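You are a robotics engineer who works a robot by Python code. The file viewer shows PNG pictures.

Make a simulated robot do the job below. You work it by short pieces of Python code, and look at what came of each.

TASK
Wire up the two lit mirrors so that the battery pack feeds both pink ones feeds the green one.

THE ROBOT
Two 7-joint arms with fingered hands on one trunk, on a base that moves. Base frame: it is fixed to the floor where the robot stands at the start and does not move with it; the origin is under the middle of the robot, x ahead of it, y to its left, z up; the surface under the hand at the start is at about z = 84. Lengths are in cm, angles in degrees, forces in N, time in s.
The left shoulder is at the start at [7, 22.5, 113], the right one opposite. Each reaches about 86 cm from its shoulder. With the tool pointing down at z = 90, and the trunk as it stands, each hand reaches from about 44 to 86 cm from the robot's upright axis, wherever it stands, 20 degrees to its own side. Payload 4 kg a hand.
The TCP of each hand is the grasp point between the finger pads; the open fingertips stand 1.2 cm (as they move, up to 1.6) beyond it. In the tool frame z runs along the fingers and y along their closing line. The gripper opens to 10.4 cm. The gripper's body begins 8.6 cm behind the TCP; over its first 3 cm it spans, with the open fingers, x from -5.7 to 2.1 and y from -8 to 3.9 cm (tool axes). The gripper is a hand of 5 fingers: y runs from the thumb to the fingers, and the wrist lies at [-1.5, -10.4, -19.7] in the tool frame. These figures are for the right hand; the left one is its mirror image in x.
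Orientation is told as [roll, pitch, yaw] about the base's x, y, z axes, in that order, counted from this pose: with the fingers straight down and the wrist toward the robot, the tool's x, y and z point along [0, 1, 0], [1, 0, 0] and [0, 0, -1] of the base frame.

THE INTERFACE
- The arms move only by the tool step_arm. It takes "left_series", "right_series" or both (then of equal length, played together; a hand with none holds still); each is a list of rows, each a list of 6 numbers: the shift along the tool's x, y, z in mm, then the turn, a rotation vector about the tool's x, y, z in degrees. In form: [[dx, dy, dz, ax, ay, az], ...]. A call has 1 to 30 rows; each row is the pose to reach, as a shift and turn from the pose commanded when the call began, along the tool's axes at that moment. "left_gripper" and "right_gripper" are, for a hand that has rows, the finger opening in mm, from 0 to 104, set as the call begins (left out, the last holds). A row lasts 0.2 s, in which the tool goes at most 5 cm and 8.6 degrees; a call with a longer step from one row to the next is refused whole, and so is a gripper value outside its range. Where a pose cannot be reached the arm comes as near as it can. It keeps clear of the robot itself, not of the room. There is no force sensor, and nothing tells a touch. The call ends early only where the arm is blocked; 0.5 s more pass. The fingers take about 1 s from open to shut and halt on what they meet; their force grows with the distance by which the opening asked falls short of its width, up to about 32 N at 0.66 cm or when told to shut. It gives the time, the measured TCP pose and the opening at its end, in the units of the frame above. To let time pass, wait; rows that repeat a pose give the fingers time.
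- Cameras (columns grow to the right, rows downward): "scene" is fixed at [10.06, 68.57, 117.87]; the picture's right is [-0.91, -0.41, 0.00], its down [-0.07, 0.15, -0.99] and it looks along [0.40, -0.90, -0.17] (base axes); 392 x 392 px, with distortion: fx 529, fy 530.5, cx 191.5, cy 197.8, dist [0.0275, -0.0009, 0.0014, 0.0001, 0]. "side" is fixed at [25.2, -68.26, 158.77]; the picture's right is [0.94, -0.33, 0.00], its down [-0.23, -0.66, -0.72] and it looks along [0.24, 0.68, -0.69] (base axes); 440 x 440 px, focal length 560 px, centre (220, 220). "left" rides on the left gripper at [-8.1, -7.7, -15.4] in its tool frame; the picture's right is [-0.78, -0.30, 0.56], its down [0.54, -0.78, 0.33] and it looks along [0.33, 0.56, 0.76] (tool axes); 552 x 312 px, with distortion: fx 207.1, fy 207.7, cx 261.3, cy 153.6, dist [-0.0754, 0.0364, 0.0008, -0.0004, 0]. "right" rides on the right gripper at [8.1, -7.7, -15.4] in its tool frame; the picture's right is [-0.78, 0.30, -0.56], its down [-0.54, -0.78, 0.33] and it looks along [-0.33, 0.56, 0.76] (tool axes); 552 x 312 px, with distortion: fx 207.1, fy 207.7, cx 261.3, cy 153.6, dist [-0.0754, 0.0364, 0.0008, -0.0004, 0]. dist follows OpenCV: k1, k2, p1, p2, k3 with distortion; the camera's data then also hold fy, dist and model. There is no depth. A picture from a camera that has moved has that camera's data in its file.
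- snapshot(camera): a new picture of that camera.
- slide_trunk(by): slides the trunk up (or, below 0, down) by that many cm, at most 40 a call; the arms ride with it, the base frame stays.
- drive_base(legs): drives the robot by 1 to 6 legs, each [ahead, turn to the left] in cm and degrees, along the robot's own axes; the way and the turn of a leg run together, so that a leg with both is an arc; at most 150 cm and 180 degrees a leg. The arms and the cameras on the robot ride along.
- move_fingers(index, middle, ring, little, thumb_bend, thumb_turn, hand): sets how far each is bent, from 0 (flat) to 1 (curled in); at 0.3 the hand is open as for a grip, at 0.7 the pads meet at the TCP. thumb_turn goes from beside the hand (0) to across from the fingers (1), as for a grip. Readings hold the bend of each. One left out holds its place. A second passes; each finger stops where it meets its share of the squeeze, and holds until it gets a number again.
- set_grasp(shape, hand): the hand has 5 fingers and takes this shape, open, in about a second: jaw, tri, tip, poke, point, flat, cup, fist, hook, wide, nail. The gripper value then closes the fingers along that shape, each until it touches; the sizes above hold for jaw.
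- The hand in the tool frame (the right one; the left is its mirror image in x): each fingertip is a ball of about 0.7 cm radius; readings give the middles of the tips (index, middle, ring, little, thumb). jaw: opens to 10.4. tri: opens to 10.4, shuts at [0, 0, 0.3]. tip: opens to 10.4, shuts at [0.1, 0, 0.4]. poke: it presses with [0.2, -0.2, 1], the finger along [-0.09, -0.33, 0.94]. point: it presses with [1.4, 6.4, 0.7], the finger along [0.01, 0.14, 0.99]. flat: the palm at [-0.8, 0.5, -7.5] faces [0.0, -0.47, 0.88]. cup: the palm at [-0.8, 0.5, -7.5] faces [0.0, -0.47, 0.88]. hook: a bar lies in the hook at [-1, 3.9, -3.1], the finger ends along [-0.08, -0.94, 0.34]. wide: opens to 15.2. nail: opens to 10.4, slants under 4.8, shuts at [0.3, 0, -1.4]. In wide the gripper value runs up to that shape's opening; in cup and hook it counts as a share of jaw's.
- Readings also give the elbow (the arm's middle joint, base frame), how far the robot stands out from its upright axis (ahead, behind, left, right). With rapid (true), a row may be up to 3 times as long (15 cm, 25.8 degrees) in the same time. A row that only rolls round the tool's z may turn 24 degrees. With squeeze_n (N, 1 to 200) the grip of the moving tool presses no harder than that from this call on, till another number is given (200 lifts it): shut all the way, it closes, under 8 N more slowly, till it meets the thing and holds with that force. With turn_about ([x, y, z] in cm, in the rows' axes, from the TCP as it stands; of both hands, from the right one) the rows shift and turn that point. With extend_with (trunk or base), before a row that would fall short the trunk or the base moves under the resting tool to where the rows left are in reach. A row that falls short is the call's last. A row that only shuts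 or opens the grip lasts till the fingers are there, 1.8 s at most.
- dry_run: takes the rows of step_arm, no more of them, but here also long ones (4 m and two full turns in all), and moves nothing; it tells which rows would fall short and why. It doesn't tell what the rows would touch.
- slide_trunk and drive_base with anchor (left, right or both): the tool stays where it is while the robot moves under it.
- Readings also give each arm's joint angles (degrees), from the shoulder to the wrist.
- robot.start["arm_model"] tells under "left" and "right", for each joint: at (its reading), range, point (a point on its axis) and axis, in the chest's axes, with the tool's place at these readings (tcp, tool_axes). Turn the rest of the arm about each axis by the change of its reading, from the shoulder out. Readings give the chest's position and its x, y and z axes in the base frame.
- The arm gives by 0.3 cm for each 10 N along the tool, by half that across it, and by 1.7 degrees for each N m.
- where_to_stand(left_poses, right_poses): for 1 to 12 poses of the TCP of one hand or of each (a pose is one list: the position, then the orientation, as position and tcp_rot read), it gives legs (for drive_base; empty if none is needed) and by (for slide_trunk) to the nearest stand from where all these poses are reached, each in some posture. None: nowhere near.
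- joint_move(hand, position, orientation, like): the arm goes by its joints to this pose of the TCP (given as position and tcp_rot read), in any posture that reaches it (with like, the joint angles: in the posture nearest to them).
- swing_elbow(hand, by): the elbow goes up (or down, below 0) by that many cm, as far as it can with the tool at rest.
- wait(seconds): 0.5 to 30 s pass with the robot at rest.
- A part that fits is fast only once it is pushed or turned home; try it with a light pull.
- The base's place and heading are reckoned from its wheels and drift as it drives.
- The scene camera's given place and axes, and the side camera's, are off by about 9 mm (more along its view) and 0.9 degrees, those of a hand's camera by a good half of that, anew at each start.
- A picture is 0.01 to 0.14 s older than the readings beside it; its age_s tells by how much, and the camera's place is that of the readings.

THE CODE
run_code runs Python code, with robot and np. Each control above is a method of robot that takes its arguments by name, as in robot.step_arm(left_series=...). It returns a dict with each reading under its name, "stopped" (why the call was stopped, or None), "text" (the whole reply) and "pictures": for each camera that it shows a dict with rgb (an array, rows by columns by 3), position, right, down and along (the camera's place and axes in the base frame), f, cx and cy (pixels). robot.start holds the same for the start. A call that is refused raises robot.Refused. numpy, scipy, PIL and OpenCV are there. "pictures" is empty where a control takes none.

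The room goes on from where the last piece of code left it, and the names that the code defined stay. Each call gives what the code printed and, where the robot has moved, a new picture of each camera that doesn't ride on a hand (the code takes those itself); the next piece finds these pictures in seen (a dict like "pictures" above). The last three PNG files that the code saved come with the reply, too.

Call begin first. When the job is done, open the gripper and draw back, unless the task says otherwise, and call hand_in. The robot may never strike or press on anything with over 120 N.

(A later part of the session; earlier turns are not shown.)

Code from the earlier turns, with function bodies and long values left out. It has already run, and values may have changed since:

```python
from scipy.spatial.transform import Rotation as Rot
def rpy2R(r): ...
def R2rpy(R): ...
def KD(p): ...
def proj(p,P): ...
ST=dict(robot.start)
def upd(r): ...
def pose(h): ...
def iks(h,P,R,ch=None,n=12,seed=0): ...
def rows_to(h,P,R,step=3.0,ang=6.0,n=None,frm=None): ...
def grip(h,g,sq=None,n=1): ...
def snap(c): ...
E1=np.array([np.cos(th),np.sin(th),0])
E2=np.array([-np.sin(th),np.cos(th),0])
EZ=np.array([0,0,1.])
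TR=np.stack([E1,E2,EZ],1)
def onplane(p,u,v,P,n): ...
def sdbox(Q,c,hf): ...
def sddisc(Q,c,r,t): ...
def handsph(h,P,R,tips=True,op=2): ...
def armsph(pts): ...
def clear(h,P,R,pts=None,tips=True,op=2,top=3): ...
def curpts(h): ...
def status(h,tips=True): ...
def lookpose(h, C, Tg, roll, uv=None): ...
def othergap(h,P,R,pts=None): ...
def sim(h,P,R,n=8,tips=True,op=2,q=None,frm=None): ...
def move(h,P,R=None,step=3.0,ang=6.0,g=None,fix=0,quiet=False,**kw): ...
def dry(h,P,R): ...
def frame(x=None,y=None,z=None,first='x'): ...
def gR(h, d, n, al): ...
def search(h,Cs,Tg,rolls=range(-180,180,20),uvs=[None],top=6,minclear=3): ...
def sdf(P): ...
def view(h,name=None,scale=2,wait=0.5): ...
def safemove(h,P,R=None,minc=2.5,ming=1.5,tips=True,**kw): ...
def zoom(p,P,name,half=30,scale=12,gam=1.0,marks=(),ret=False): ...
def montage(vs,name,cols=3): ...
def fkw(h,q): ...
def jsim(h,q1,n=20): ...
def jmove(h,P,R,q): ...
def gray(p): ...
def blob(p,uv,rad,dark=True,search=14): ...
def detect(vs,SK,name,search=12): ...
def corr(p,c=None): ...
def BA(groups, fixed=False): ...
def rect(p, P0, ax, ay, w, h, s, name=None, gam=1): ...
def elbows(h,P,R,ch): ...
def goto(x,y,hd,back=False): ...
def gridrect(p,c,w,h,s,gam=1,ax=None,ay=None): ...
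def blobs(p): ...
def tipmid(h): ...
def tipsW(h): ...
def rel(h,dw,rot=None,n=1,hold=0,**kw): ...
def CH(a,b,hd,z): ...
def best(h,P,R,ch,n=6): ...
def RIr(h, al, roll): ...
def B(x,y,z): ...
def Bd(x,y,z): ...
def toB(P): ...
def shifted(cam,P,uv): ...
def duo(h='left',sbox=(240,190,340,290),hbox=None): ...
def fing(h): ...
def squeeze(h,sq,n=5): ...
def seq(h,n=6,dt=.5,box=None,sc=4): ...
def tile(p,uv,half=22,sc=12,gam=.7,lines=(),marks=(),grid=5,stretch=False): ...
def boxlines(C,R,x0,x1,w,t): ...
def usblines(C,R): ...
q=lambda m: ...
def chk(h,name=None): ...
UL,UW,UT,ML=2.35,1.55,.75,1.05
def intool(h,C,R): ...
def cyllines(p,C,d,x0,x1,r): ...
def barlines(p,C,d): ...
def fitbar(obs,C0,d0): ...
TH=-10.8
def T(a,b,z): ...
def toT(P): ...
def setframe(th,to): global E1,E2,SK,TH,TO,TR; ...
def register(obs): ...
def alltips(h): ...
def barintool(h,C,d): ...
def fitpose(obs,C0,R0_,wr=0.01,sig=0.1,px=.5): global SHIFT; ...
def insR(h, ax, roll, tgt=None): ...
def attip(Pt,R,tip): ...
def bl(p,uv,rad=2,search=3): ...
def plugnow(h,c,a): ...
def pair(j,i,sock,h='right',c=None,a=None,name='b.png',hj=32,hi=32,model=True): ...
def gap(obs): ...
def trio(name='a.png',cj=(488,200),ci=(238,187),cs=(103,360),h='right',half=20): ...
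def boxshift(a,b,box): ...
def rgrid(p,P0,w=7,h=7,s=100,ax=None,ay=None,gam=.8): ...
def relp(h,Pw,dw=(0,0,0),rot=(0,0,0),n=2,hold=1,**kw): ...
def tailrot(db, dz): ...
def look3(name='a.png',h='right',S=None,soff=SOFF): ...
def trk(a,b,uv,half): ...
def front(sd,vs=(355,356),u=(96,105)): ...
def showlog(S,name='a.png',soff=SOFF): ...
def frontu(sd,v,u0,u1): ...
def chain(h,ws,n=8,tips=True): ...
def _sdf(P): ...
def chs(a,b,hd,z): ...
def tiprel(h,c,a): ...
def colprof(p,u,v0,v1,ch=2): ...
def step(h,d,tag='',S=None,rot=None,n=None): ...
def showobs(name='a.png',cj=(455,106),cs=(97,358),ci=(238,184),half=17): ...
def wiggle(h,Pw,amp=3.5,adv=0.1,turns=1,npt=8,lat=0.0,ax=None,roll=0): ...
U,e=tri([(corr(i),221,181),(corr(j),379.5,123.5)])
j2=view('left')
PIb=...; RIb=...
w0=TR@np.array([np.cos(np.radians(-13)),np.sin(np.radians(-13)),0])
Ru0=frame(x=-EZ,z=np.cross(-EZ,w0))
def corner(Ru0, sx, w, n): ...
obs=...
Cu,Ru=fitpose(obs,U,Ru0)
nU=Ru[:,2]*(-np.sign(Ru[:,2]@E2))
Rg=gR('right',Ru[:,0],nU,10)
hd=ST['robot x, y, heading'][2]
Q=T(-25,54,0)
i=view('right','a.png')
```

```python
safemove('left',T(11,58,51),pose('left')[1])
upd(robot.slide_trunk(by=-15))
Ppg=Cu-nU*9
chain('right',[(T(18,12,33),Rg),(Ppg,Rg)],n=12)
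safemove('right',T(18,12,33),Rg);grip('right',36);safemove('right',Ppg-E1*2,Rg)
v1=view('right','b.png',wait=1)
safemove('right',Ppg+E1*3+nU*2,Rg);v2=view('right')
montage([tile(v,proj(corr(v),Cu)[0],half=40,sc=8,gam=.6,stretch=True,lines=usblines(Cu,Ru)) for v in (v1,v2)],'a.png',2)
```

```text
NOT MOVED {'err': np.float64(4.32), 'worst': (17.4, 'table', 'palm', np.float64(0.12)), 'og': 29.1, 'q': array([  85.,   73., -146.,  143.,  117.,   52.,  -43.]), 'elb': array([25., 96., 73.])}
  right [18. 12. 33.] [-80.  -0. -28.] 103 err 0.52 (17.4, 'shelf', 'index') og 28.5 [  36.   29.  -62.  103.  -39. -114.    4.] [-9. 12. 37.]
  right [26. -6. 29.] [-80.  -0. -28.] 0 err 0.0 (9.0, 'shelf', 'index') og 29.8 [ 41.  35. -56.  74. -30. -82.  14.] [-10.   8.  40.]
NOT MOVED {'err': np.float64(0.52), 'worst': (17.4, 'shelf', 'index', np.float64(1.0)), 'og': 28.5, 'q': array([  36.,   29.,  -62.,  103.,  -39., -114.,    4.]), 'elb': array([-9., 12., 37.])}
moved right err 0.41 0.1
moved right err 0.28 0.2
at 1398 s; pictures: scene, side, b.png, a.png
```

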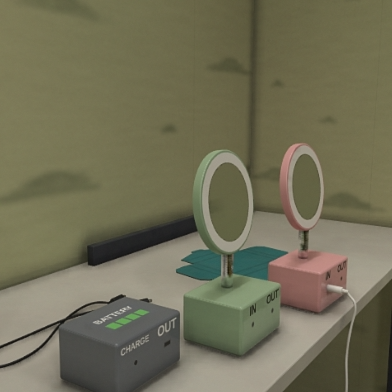

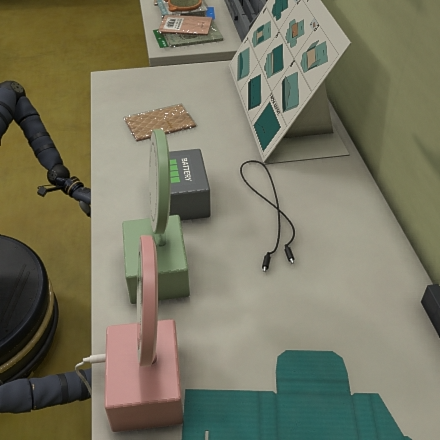

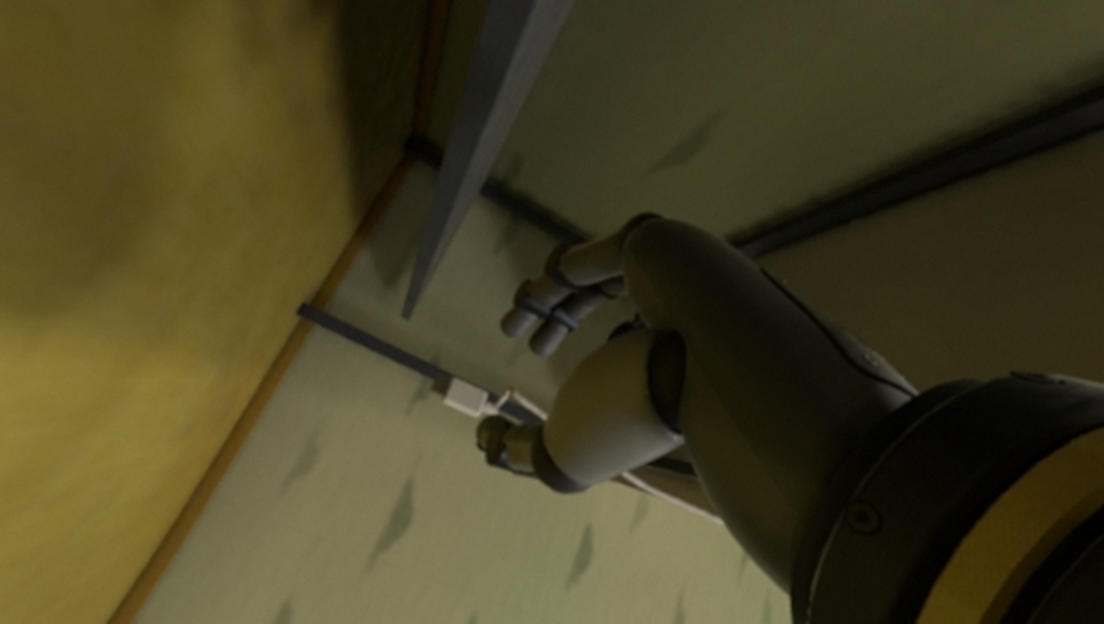

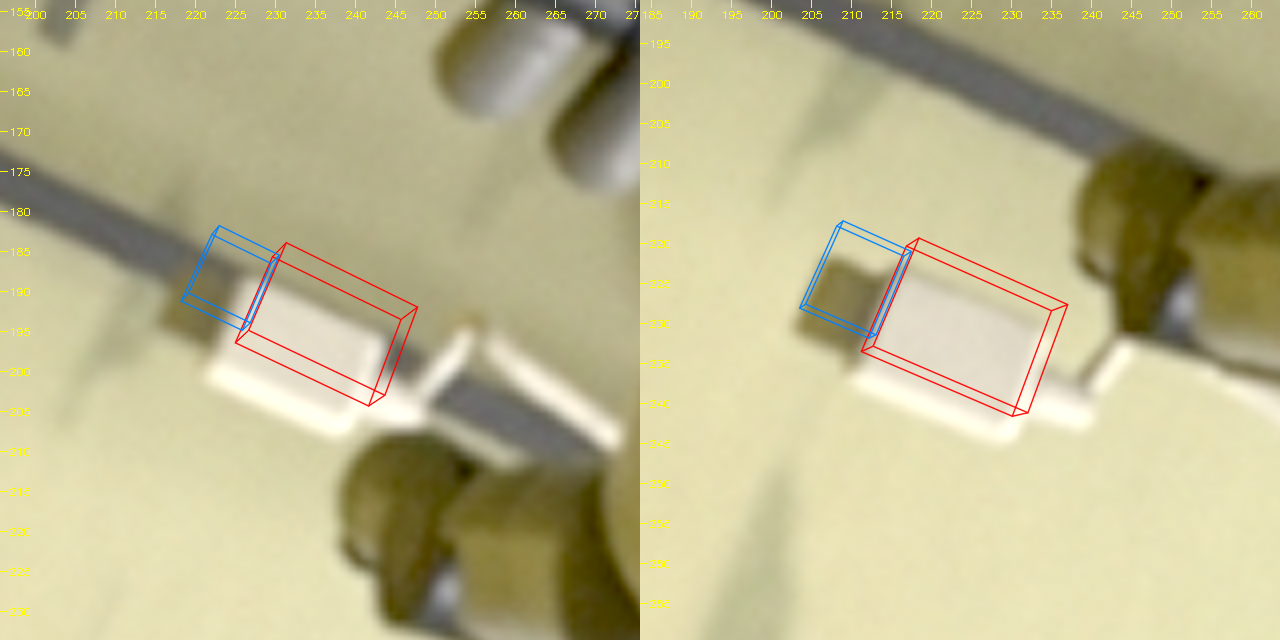

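```python
Rz=lambda a:Rot.from_euler('z',a,degrees=True).as_matrix()
R3=Rz(52)@Rg;P3=Cu-Rz(52)@nU*7-Rz(52)@Rg[:,1]*1-EZ*0
chain('right',[(Cu-Rz(20)@nU*10,Rz(20)@Rg),(P3,R3)])
safemove('right',Cu-Rz(20)@nU*10,Rz(20)@Rg);safemove('right',P3,R3);v3=view('right',wait=1)
montage([tile(v,proj(corr(v),Cu-E1*.5)[0],half=24,sc=11,gam=.6,stretch=True) for v in (v1,v2,v3)],'a.png',3)
```

```text
right [22. -5. 29.] [-80.  -0.  -8.] 20 err 0.0 (7.6, 'shelf', 'index') og 46.9 [ 46.  56. -78.  96. -25. -74.  27.] [-15.   1.  46.]
  right [ 18. -10.  29.] [-80.  -0.  24.] 32 err 0.0 (13.5, 'shelf', 'index') og 49.4 [ 41.  78. -81.  95. -66. -37.  66.] [-26.  -2.  54.]
moved right err 0.3 0.1
moved right err 0.39 0.3
at 1403 s; pictures: scene, side, a.png
```

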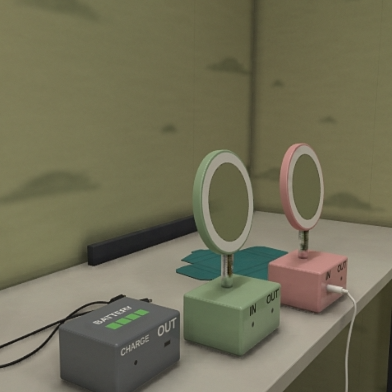

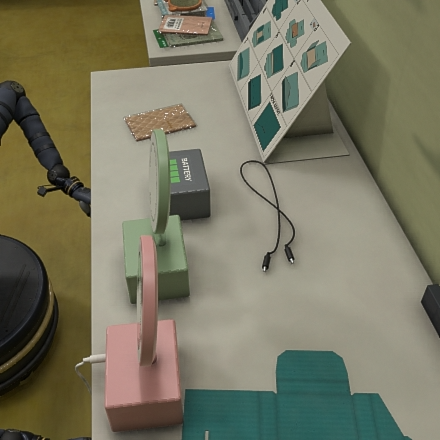

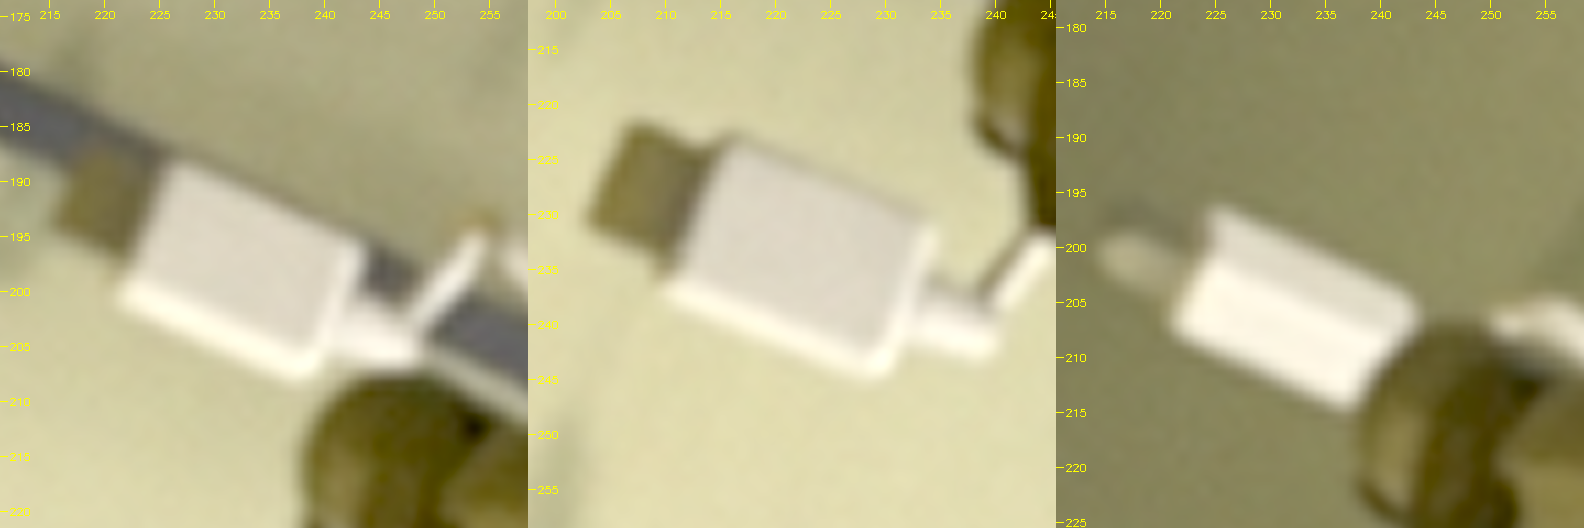

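```python
cn=lambda sx,w,n:corner(Ru,sx,w,n)
obs=[(v1,cn(1,1,1),(226.3,187.6)),(v1,cn(-1,1,1),(243.8,195.3)),(v1,cn(1,-1,1),(222.3,198.7)),(v1,cn(1,-1,-1),(221,201.2)),(v1,cn(-1,-1,-1),(238.7,208.3)),
(v2,cn(1,1,1),(215.8,222.3)),(v2,cn(-1,1,1),(234.7,230.3)),(v2,cn(1,-1,1),(211,234.7)),(v2,cn(1,-1,-1),(209.5,237.2)),(v2,cn(-1,-1,-1),(229.7,245.3)),
(v3,cn(1,1,1),(225,195.8)),(v3,cn(-1,1,1),(243.5,204.3)),(v3,cn(1,-1,1),(223.7,200.7)),(v3,cn(1,-1,-1),(220.6,207.6)),(v3,cn(-1,-1,-1),(237.7,215))]
Cu,Ru=fitpose(obs,Cu,Ru);print(toT(Cu),(Ru.T@TR).round(3))
montage([tile(v,proj(corr(v),Cu)[0],half=24,sc=11,gam=.6,stretch=True,lines=usblines(Cu+SHIFT[id(v)],Ru)) for v in (v1,v2,v3)],'a.png',3)
nU=Ru[:,2]*(-np.sign(Ru[:,2]@E2));dU=Ru[:,0];Rg=gR('right',dU,nU,8)
GU=Cu-dU*(1.65-UL/2)-nU*0.36
safemove('right',Cu-Rz(20)@nU*10,Rz(20)@Rg);grip('right',32);safemove('right',GU-nU*6,Rg);safemove('right',GU-nU*2,Rg,step=1,fix=1)
v4=view('right',wait=1);intool('right',Cu,Ru);fing('right')
montage([tile(v4,(250,190),half=40,sc=10,gam=.6,stretch=True,lines=usblines(Cu,Ru))],'b.png',1)
```

```text
res 1.96 0.72 shifts [-0.07  0.03 -0.07 -0.05 -0.05 -0.08  0.13  0.02  0.14]
[ 22.72 -15.5   29.05] [[-0.   -0.04 -1.  ]
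 [ 0.97 -0.25  0.01]
 [-0.25 -0.97  0.04]]
moved right err 0.21 0.2
moved right err 0.26 0.2
moved right err 0.07 0.5
centre [0.09 0.01 2.34] alpha 8.1 yaw 0.4 roll 0.4
  tip in plug frame [ 0.52  2.35 -1.99]
  tip in plug frame [-0.39 -2.34 -1.99]
op 3.18 [0.87, 2.35, 0.43] [-0.9, 2.31, 0.38] [0.0, -2.35, 0.34] [0.57, 0.58, 0.95, 0.96, 0.57, 1.0]
at 1409 s; pictures: scene, side, a.png, b.png
```

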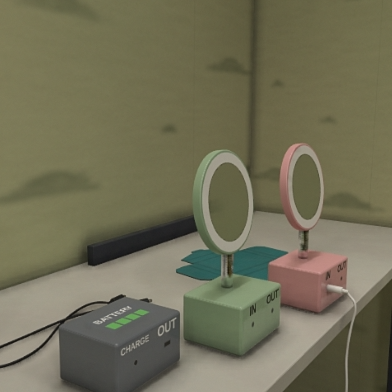

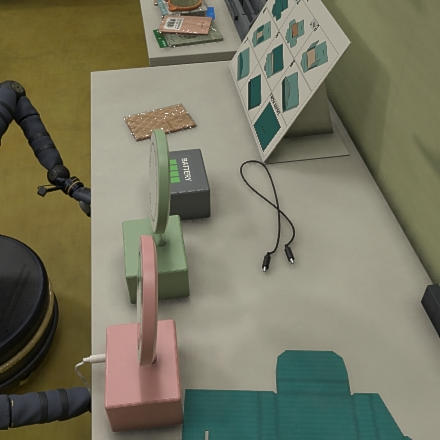

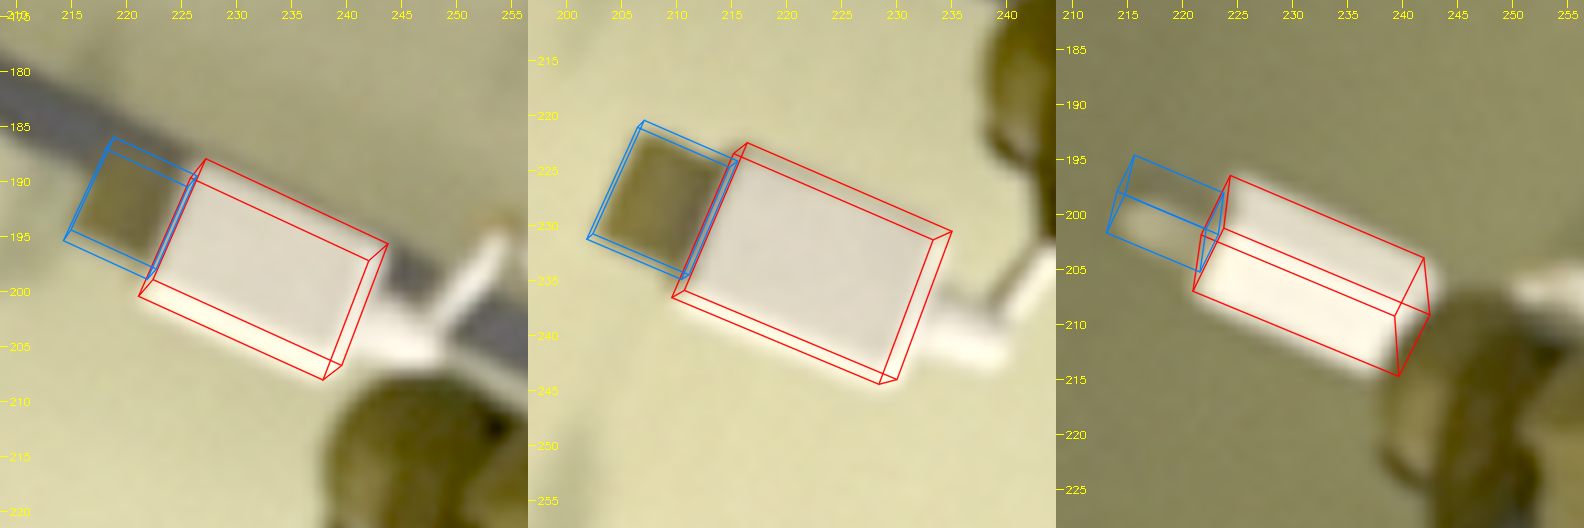

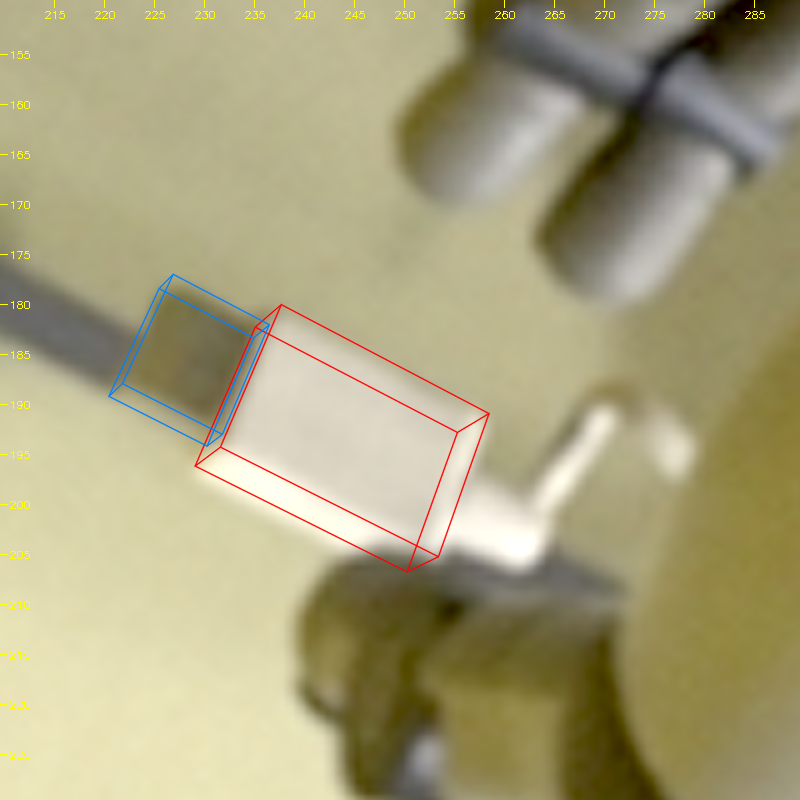

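```python
rel('right',nU*2.0,n=5,hold=1)
def chku(h='right'):
    p=view(h,wait=0);fing(h);return tile(p,(255,188),half=32,sc=8,stretch=True,gam=.6)
upd(robot.wait(seconds=1));ims=[chku()];intool('right',Cu,Ru)
grip('right',25,8,n=3);ims.append(chku())
grip('right',20,8,n=3);ims.append(chku())
grip('right',0,6,n=5);ims.append(chku())
squeeze('right',11);ims.append(chku())
upd(robot.wait(seconds=3));ims.append(chku())
montage(ims,'a.png',3)
```

```text
op 3.18 [0.87, 2.35, 0.43] [-0.9, 2.31, 0.38] [0.0, -2.35, 0.34] [0.57, 0.58, 0.95, 0.96, 0.57, 1.0]
centre [0.24 0.02 0.55] alpha 8.1 yaw 0.4 roll 0.4
  tip in plug frame [ 0.62  2.33 -0.19]
  tip in plug frame [-0.28 -2.36 -0.19]
op 2.63 [0.84, 1.97, 0.38] [-0.94, 1.99, 0.43] [0.0, -1.96, 0.25] [0.6, 0.6, 0.95, 0.96, 0.6, 1.0]
op 2.08 [0.81, 1.66, 0.34] [-0.78, 1.72, 0.42] [-0.03, -1.76, 0.34] [0.62, 0.62, 0.95, 0.96, 0.62, 1.0]
op 1.35 [0.88, 1.36, 0.48] [-0.76, 1.31, 0.39] [-0.01, -1.54, 0.25] [0.65, 0.66, 1.0, 1.0, 0.64, 1.0]
op 1.2 [0.93, 1.17, 0.36] [-0.89, 1.27, 0.37] [-0.01, -1.54, 0.25] [0.66, 0.66, 1.0, 1.0, 0.65, 1.0]
op 1.14 [0.93, 1.17, 0.36] [-0.83, 1.16, 0.42] [0.1, -1.5, 0.35] [0.65, 0.66, 1.0, 1.0, 0.65, 1.0]
at 1420 s; pictures: scene, side, a.png
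```

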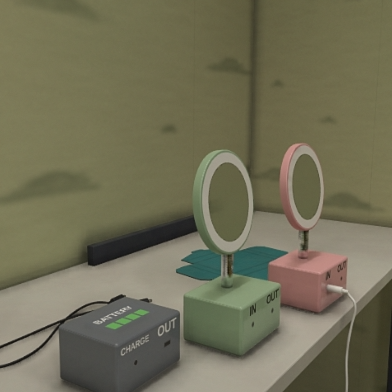

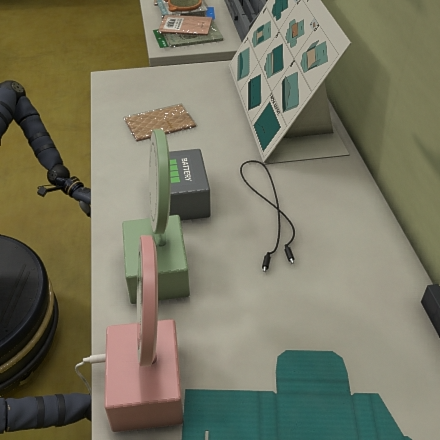

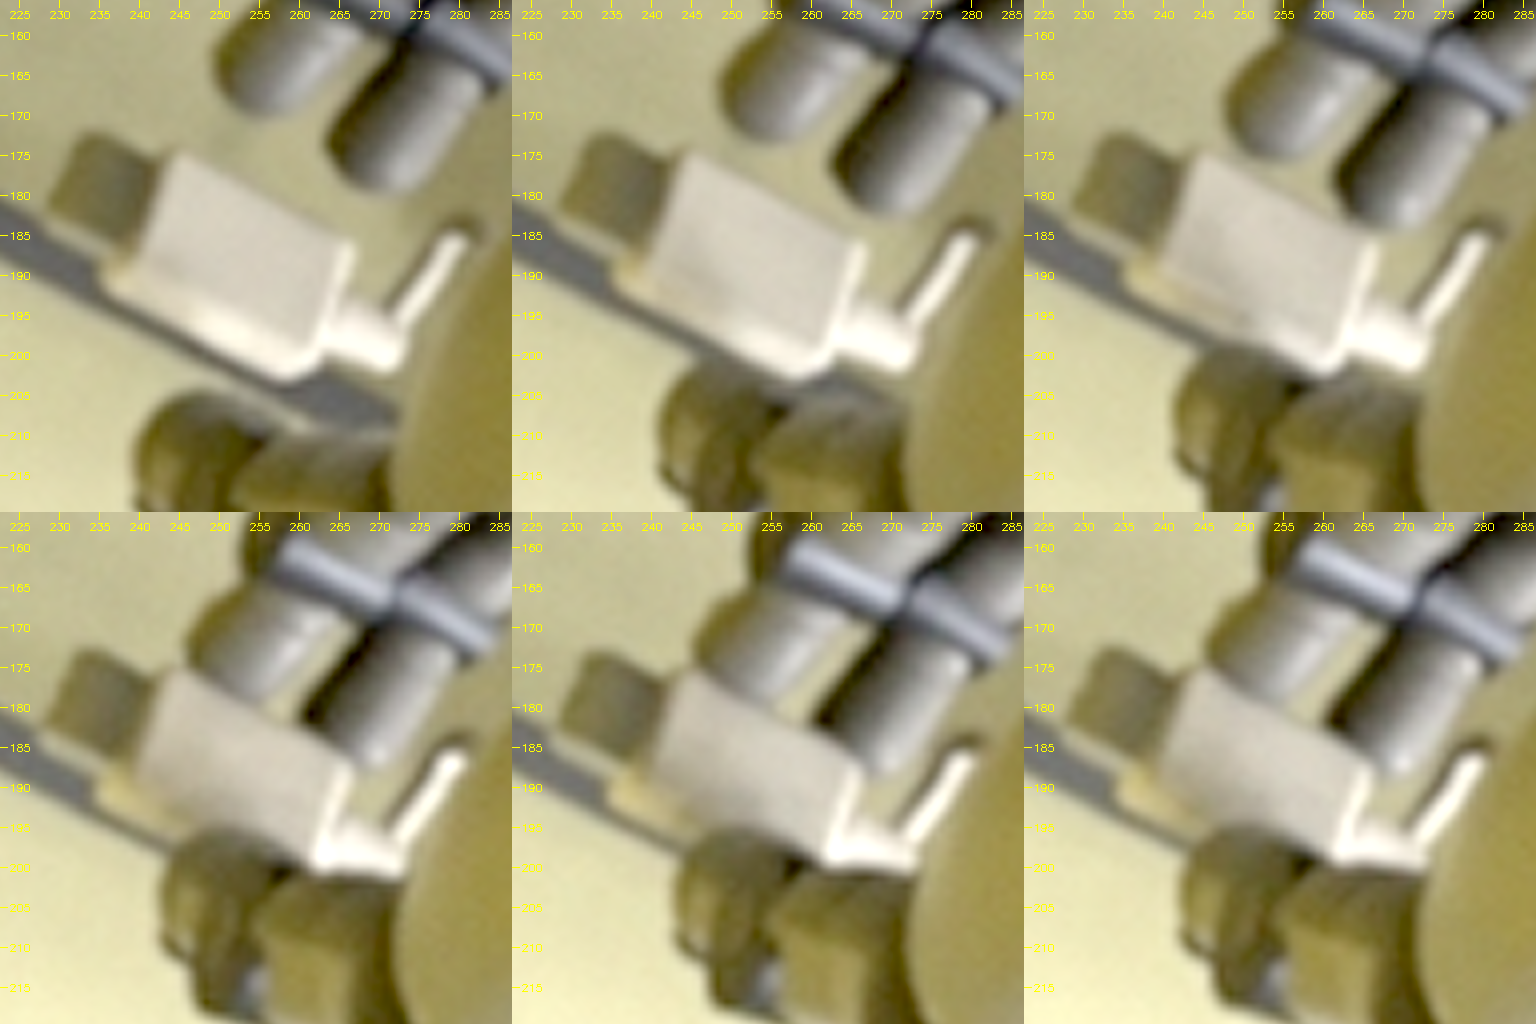

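```python
Pn,Rn=pose('right');RIb=gR('right',E1,-EZ,8)
def slerp(Ra,Rb,t): return Ra@Rot.from_rotvec(Rot.from_matrix(Ra.T@Rb).as_rotvec()*t).as_matrix()
print(np.degrees(Rot.from_matrix(Rn.T@RIb).magnitude()))
chain('right',[(T(19,-14,35),Rn),(T(13,-9,38),slerp(Rn,RIb,.5)),(T(12,-5,36),RIb)])
pl,rl=pose('left');status('left')
for P,R in [(T(12,74,30),rl),(T(12,80,32),rpy2R([-20,-35,-25])),(T(12,66,24),rpy2R([-10,-20,-50]))]: chain('left',[(P,R)])
```

```text
113.09274401533925
  right [ 19. -14.  35.] [-84.   0. -28.] 0 err 0.0 (12.1, 'shelf', 'index') og 48.2 [ 50.  56. -71.  87. -18. -84.  19.] [-15.   1.  48.]
  right [13. -9. 38.] [-38. -16. -65.] 57 err 0.0 (18.5, 'shelf', 'index') og 49.1 [  45.   58.  -47.  103.    4. -107.   50.] [-17.   1.  48.]
  right [12. -5. 36.] [   8.    0. -103.] 57 err 0.0 (18.5, 'table', 'wrist') og 49.4 [  25.   57.  -15.  109.   25. -108.   91.] [-21.   1.  45.]
left P [31.77 60.08 34.32] T [19.76 67.4  34.35] rpy [-20.1, -34.8, -41.9] op 0.0 q [49.6, 94.9, -94.6, 135.0, 105.7, 23.5, -24.1] elb [15.44, 103.03, 60.81] [(19.1, 'shelf', 'little'), (30.4, 'table', 'fore'), (32.9, 'floor', 'ttip')]
  left [12. 74. 30.] [-20. -35. -42.] 0 err 0.0 (19.5, 'shelf', 'little') og 48.1 [  39.  103. -106.  132.   73.   40.   -3.] [ -8. 106.  64.]
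  left [12. 80. 32.] [-20. -35. -25.] 17 err 0.0 (19.8, 'shelf', 'little') og 48.0 [  40.  111. -113.  136.   84.   50.   -9.] [-12. 106.  68.]
  left [12. 66. 24.] [-10. -20. -50.] 18 err 0.0 (19.0, 'shelf', 'little') og 44.6 [  42.   85. -102.  137.  136.   31.  -68.] [ -2. 104.  56.]
at 1420 s; pictures: none, as the robot has not moved
```

```python
safemove('left',T(11,75,30),rl)
safemove('right',T(19,-14,35),Rn,step=1.2,ang=3);ims=[chku()]
safemove('right',T(13,-9,38),slerp(Rn,RIb,.5),step=1.2,ang=3);ims.append(chku())
safemove('right',T(12,-5,36),RIb,step=1.2,ang=3);ims.append(chku());status('right');status('left')
view('right','b.png',wait=0)
upd(robot.slide_trunk(by=34));ims.append(chku());status('right');status('left')
montage(ims,'a.png',4)
```

```text
moved left err 0.21 0.4
moved right err 0.17 0.1
op 1.13 [0.93, 1.17, 0.36] [-0.83, 1.16, 0.42] [0.01, -1.64, 0.26] [0.66, 0.66, 1.0, 1.0, 0.65, 1.0]
moved right err 0.19 0.4
op 1.13 [0.93, 1.17, 0.36] [-0.83, 1.16, 0.42] [0.01, -1.64, 0.26] [0.66, 0.66, 1.0, 1.0, 0.65, 1.0]
moved right err 0.12 0.4
op 1.13 [0.93, 1.17, 0.36] [-0.83, 1.16, 0.42] [0.01, -1.64, 0.26] [0.66, 0.66, 1.0, 1.0, 0.65, 1.0]
right P [ 8.14 -8.84 36.06] T [11.93 -5.04 36.09] rpy [7.6, 0.1, -102.7] op 1.13 q [27.1, 58.9, -17.3, 109.1, 27.2, -107.7, 92.0] elb [-22.56, 3.86, 45.45] [(19.5, 'table', 'wrist'), (27.8, 'shelf', 'itip'), (31.4, 'gbox', 'wrist')]
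left P [24.93 69.6  29.83] T [10.98 75.18 29.86] rpy [-20.1, -34.9, -41.9] op 0.0 q [36.9, 104.5, -106.4, 131.3, 69.2, 42.4, -0.8] elb [11.8, 104.32, 65.03] [(24.7, 'shelf', 'little'), (28.4, 'floor', 'ttip'), (32.2, 'table', 'up')]
op 1.13 [0.93, 1.17, 0.36] [-0.83, 1.16, 0.42] [0.01, -1.64, 0.26] [0.66, 0.66, 1.0, 1.0, 0.65, 1.0]
right P [ 8.26 -8.97 69.85] T [12.08 -5.14 69.88] rpy [8.0, 0.0, -102.8] op 1.13 q [26.8, 59.1, -17.2, 109.3, 27.3, -107.3, 92.4] elb [-23.14, 4.11, 79.13] [(4.4, 'table', 'cam'), (10.7, 'gbox', 'cam'), (15.7, 'gstem', 'cam')]
left P [24.85 69.63 63.87] T [10.9  75.19 63.9 ] rpy [-20.1, -34.9, -41.9] op 0.0 q [37.5, 104.7, -106.8, 131.3, 69.0, 42.2, -0.7] elb [11.94, 104.1, 98.68] [(11.8, 'table', 'little'), (47.1, 'shelf', 'ttip'), (48.9, 'stand', 'little')]
at 1436 s; pictures: scene, side, b.png
```

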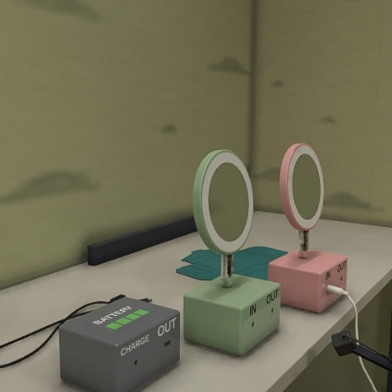

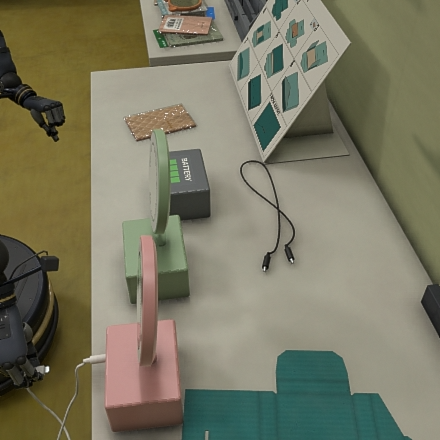

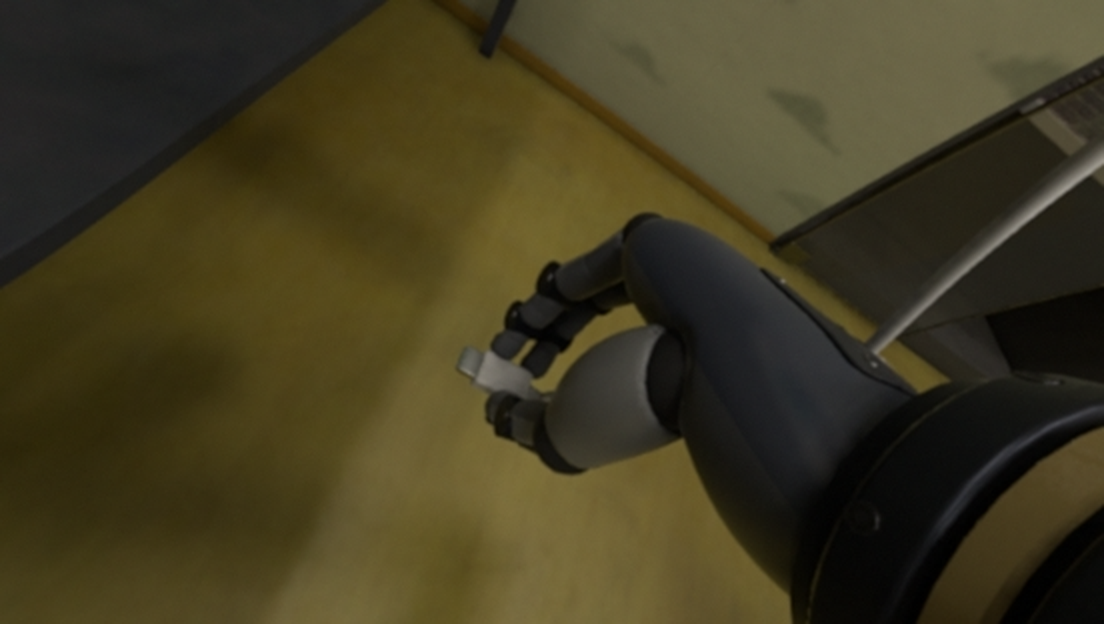

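```python
upd(robot.slide_trunk(by=35));ims=[chku()]
chain('right',[(T(18,12,100),RIb)]);safemove('right',T(18,12,100),RIb,step=1.2,ang=3);ims.append(chku())
i=view('right','b.png',wait=0);status('right');status('left')
montage(ims,'a.png',2)
Pn,Rn=pose('right')
o=search('left',[Pn+TR@np.array(v) for v in [(-4,22,-6),(0,22,-4),(5,22,-3),(-10,20,-5)]],Pn,rolls=range(-90,121,30),uvs=[(330,60),(420,80),(470,150)],top=8)
```

```text
op 1.13 [0.93, 1.17, 0.36] [-0.83, 1.16, 0.42] [0.01, -1.64, 0.26] [0.66, 0.66, 1.0, 1.0, 0.65, 1.0]
  right [ 18.  12. 100.] [   8.    0. -103.] 0 err 0.0 (13.8, 'gdisc', 'cam') og 48.4 [  58.   49.  -67.  112.   36. -114.  128.] [ -9.   2. 117.]
moved right err 0.25 0.4
op 1.13 [0.93, 1.17, 0.36] [-0.83, 1.16, 0.42] [0.01, -1.64, 0.26] [0.66, 0.66, 1.0, 1.0, 0.65, 1.0]
right P [ 17.71   6.59 100.13] T [ 17.86  12.13 100.16] rpy [7.7, 0.3, -102.8] op 1.13 q [55.1, 47.5, -63.9, 111.2, 34.0, -115.2, 125.6] elb [-11.43, 3.28, 116.18] [(14.6, 'gdisc', 'cam'), (15.3, 'gbox', 'itip'), (16.4, 'table', 'itip')]
left P [24.95 69.53 98.92] T [11.02 75.11 98.95] rpy [-20.1, -34.9, -41.9] op 0.0 q [37.6, 104.5, -107.1, 131.2, 69.0, 42.3, -0.8] elb [12.07, 104.26, 133.99] [(19.1, 'table', 'itip'), (48.2, 'stand', 'little'), (53.7, 'bbox', 'itip')]
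-4 [12.37 28.3  95.13] (330, 60) 30 [26.2  15.24 92.6 ] [ -6.42 -56.7  -63.16] {'err': np.float64(0.0), 'worst': (6.3, 'table', 'ttip', np.float64(1.0)), 'og': 9.7, 'q': array([ 49.,   8., -98.,  73., 109.,  43., -48.]), 'elb': array([ 24.,  64., 107.])} (7.1, 'table', 'ttip') 26
-4 [12.37 28.3  95.13] (330, 60) 0 [22.19 13.28 88.35] [-47.75 -43.16 -37.43] {'err': np.float64(0.0), 'worst': (4.3, 'table', 'kn4', np.float64(1.0)), 'og': 9.8, 'q': array([  46.,    2., -101.,   60.,   97.,   39.,   -5.]), 'elb': array([ 22.,  62., 106.])} (4.3, 'table', 'kn4') 26
-1 [12.37 28.3  95.13] (420, 80) 0 [27.04 16.73 90.76] [-53.88 -49.58 -13.97] {'err': np.float64(0.0), 'worst': (4.6, 'table', 'ttip', np.float64(1.0)), 'og': 13.7, 'q': array([ 40.,   4., -95.,  64., 104.,  56., -19.]), 'elb': array([ 20.,  64., 104.])} (5.3, 'table', 'palm') 29
7 [18.67 28.93 94.13] (330, 60) 30 [28.28 12.43 92.28] [ -7.47 -59.05 -78.52] {'err': np.float64(0.0), 'worst': (4.3, 'table', 'wrist', np.float64(1.0)), 'og': 10.1, 'q': array([  58.,    2., -109.,   53.,   79.,   40.,   -2.]), 'elb': array([ 25.,  60., 111.])} (4.3, 'table', 'wrist') 37
8 [12.37 28.3  95.13] (420, 80) 30 [28.83 18.68 97.34] [-12.16 -72.31 -44.81] {'err': np.float64(0.0), 'worst': (9.9, 'table', 'flange', np.float64(1.0)), 'og': 11.5, 'q': array([ 44.,   8., -95.,  74.,  99.,  62., -48.]), 'elb': array([ 23.,  66., 105.])} (9.9, 'table', 'flange') 38
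11 [18.67 28.93 94.13] (420, 80) 30 [31.77 15.19 96.9 ] [-16.82 -74.33 -56.61] {'err': np.float64(0.0), 'worst': (3.7, 'table', 'wrist', np.float64(1.0)), 'og': 12.7, 'q': array([  51.,    5., -100.,   56.,   82.,   55.,  -15.]), 'elb': array([ 24.,  63., 108.])} (3.7, 'table', 'wrist') 41
13 [22.57 28.05 96.13] (420, 80) 30 [32.96 12.01 97.81] [ -8.6  -70.31 -74.75] {'err': np.float64(0.0), 'worst': (5.0, 'table', 'wrist', np.float64(1.0)), 'og': 12.6, 'q': array([  58.,    0., -106.,   45.,   74.,   50.,    5.]), 'elb': array([ 25.,  59., 111.])} (5.0, 'table', 'wrist') 43
14 [22.57 28.05 96.13] (330, 60) 30 [29.12 10.29 92.96] [ -5.52 -54.46 -90.46] {'err': np.float64(0.0), 'worst': (6.3, 'table', 'wrist', np.float64(1.0)), 'og': 9.8, 'q': array([  64.,   -5., -120.,   39.,   66.,   42.,   25.]), 'elb': array([ 25.,  56., 114.])} (6.3, 'table', 'wrist') 44
at 1445 s; pictures: scene, side, b.png, a.png
```

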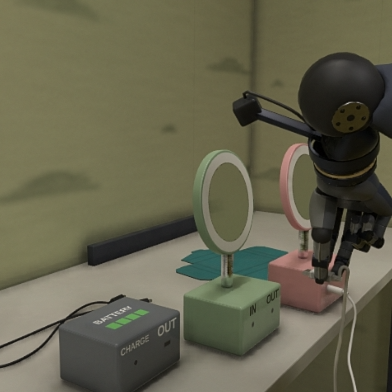

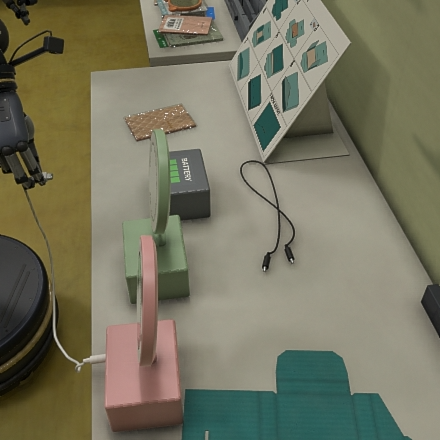

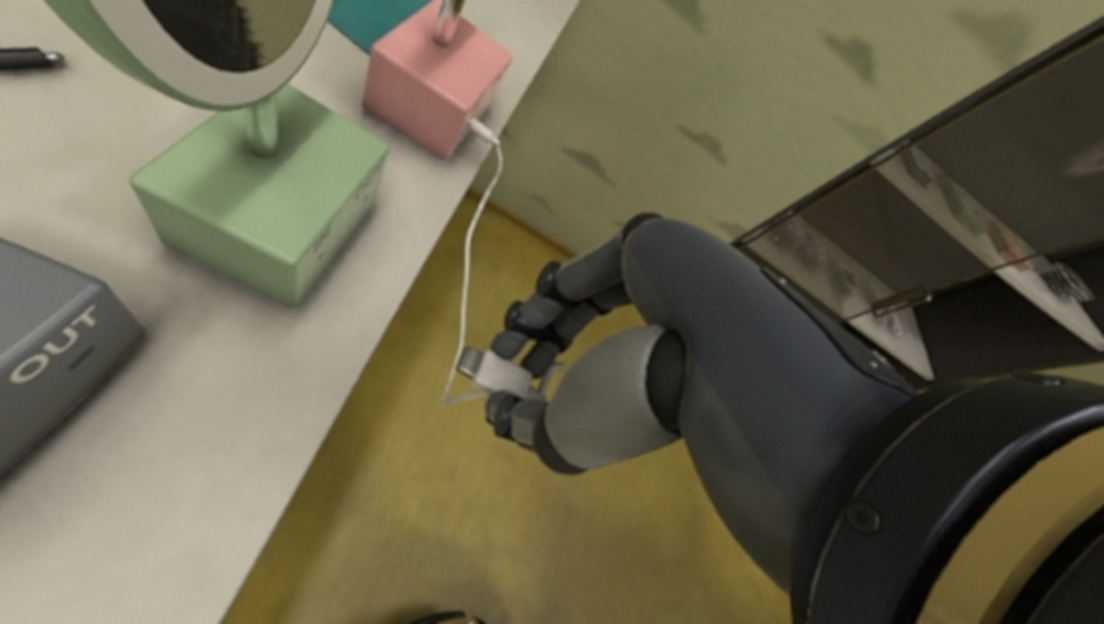

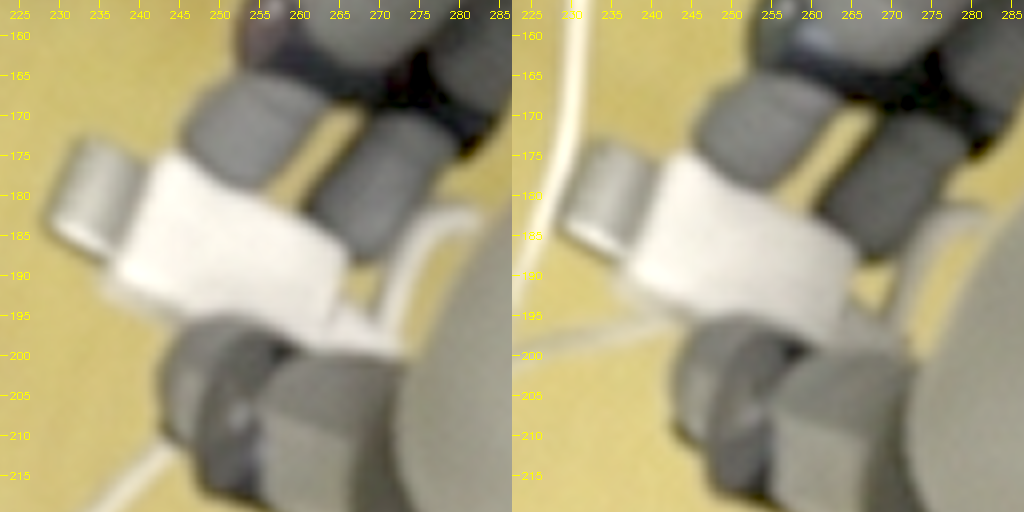

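```python
safemove('right',T(16,14,106),RIb,step=1.2);Pn,Rn=pose('right')
Pa,Ra=lookpose('left',Pn+TR@np.array([2,19,-2]),Pn,30,(370,65))
chain('left',[(T(20,45,104),Ra),(Pa,Ra)])
safemove('left',T(20,45,104),Ra);safemove('left',Pa,Ra)
ja=view('left','b.png');ia=view('right',wait=0)
montage([tile(ja,proj(corr(ja),Pn+E1*.8-EZ*.4)[0],half=36,sc=9,gam=.7,stretch=True),tile(ia,(252,186),half=27,sc=12,gam=.7,stretch=True)],'a.png',2)
o=search('left',[Pn+TR@np.array(v) for v in [(14,16,-2),(17,14,0),(18,18,2)]],Pn,rolls=range(-90,121,30),uvs=[(330,60),(420,80),(470,150)],top=5)
```

```text
moved right err 0.17 0.2
  left [ 20.  45. 104.] [ -2. -57. -93.] 45 err 0.0 (17.3, 'table', 'wrist') og 21.9 [  62.   54. -101.  111.   54.   28.    7.] [ 11.  94. 119.]
  left [ 29.  17. 102.] [ -2. -57. -93.] 0 err 0.0 (7.5, 'gdisc', 'itip') og 10.2 [  67.    2. -102.   55.   57.   29.   20.] [ 16.  66. 116.]
moved left err 0.24 0.1
moved left err 0.36 0.2
361 [ 33.49  21.29 103.81] (330, 60) 120 [ 25.66   8.23 115.48] [ 98.39 -10.91 170.67] {'err': np.float64(0.0), 'worst': (8.3, 'gdisc', 'itip', np.float64(0.2)), 'og': -0.2, 'q': array([  77.,   -9., -105.,   32.,   25.,   72.,  -20.]), 'elb': array([ 26.,  53., 121.])} (11.9, 'gdisc', 'ttip') 89
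375 [ 37.83  22.36 107.81] (330, 60) 120 [ 27.64   8.89 116.91] [ 91.36  -3.91 167.77] {'err': np.float64(0.0), 'worst': (8.2, 'gdisc', 'itip', np.float64(0.2)), 'og': -0.5, 'q': array([  83.,  -13., -112.,   21.,   22.,   80.,  -13.]), 'elb': array([ 25.,  51., 124.])} (12.0, 'gdisc', 'ttip') 95
386 [ 33.49  21.29 103.81] (420, 80) 120 [ 24.14  13.58 118.69] [112.85 -11.58 153.02] {'err': np.float64(0.03), 'worst': (9.4, 'gdisc', 'itip', np.float64(0.2)), 'og': -0.2, 'q': array([  73.,  -18., -103.,    8.,   27.,  104.,  -17.]), 'elb': array([ 22.,  49., 119.])} (12.5, 'bbox', 'cam') 96
1038 [ 37.83  22.36 107.81] (420, 80) 60 [ 32.61   4.62 112.94] [  56.61  -52.81 -177.47] {'err': np.float64(6.47), 'worst': (4.2, 'gdisc', 'ttip', np.float64(1.0)), 'og': 8.4, 'q': array([  76.,  -18., -100.,    7.,   18.,   78.,   42.]), 'elb': array([ 23.,  49., 121.])} (4.7, 'gdisc', 'ttip') 48
1038 [ 33.49  21.29 103.81] (420, 80) 60 [ 30.33   3.89 111.24] [ 66.7  -61.02 177.86] {'err': np.float64(5.8), 'worst': (3.8, 'gdisc', 'ttip', np.float64(1.0)), 'og': 8.3, 'q': array([ 71., -20., -98.,   7.,  25.,  77.,  38.]), 'elb': array([ 21.,  49., 119.])} (4.5, 'gdisc', 'ttip') 44
at 1456 s; pictures: scene, side, b.png, a.png
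```

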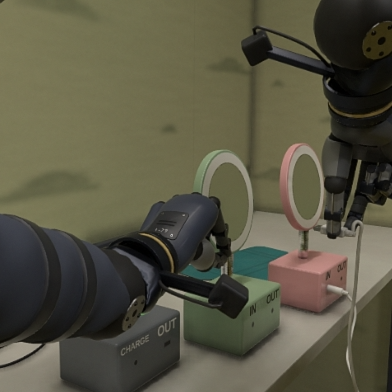

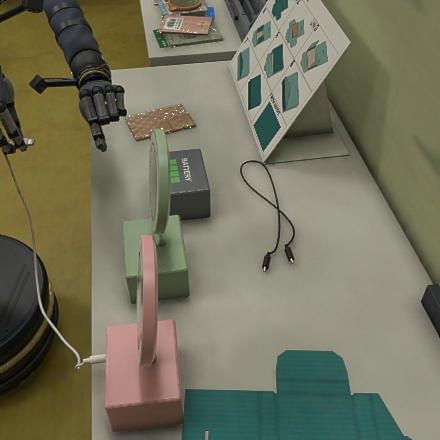

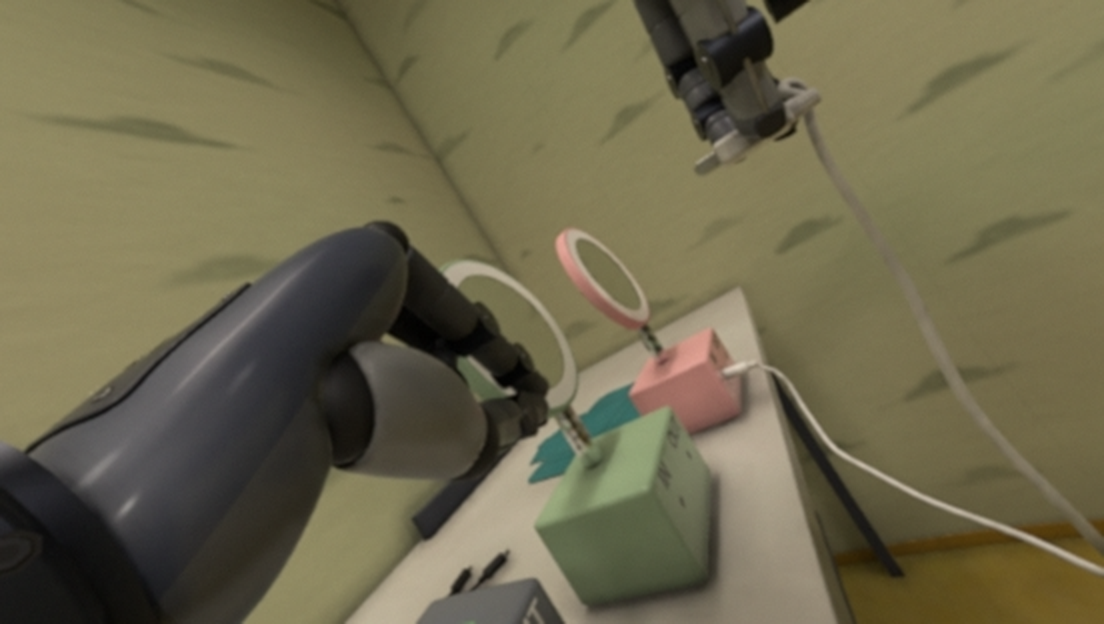

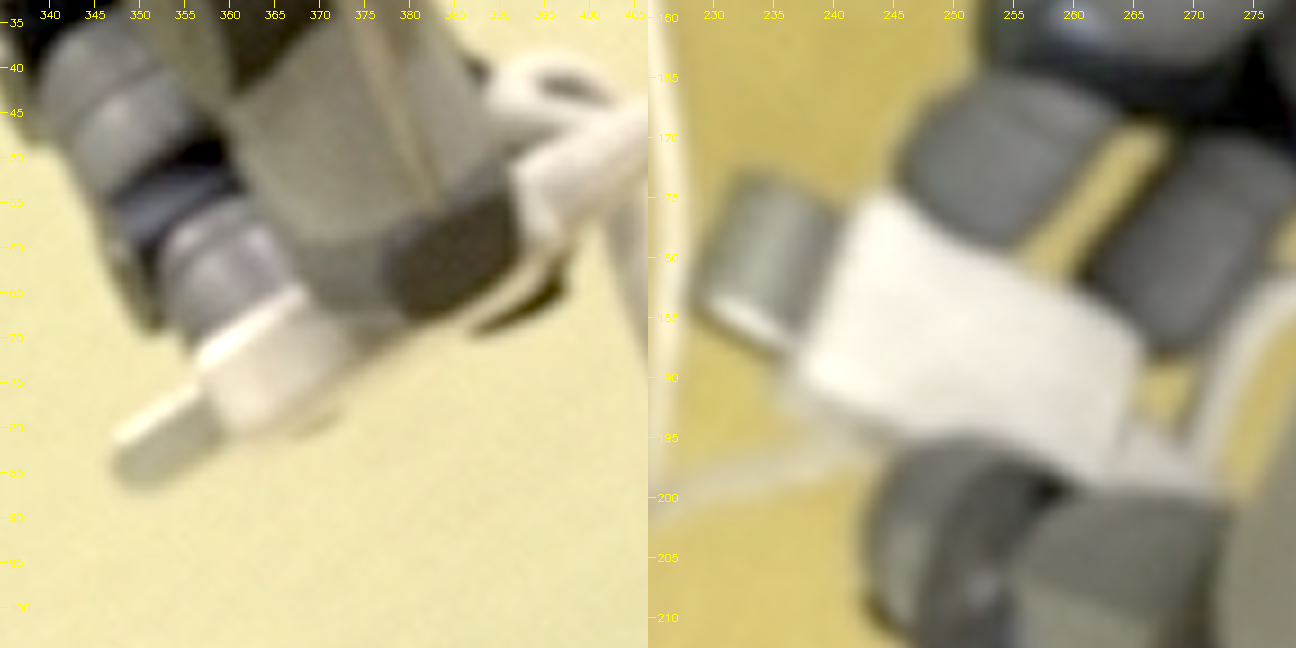

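```python
PA,RA=pose('right')
safemove('right',PA,Rz(68)@RIb,step=1.2,ang=3)
jb=view('left');PB_,RB_=pose('right')
montage([tile(jb,proj(corr(jb),PB_+E2*.8-EZ*.4)[0],half=30,sc=12,gam=.8,stretch=True)],'a.png',1)
safemove('right',PA,RIb,step=1.2,ang=3);fing('right')
```

```text
moved right err 0.13 0.4
moved right err 0.32 0.4
op 1.13 [0.93, 1.17, 0.36] [-0.83, 1.16, 0.42] [0.01, -1.64, 0.26] [0.66, 0.66, 1.0, 1.0, 0.65, 1.0]
at 1469 s; pictures: scene, side, a.png
```

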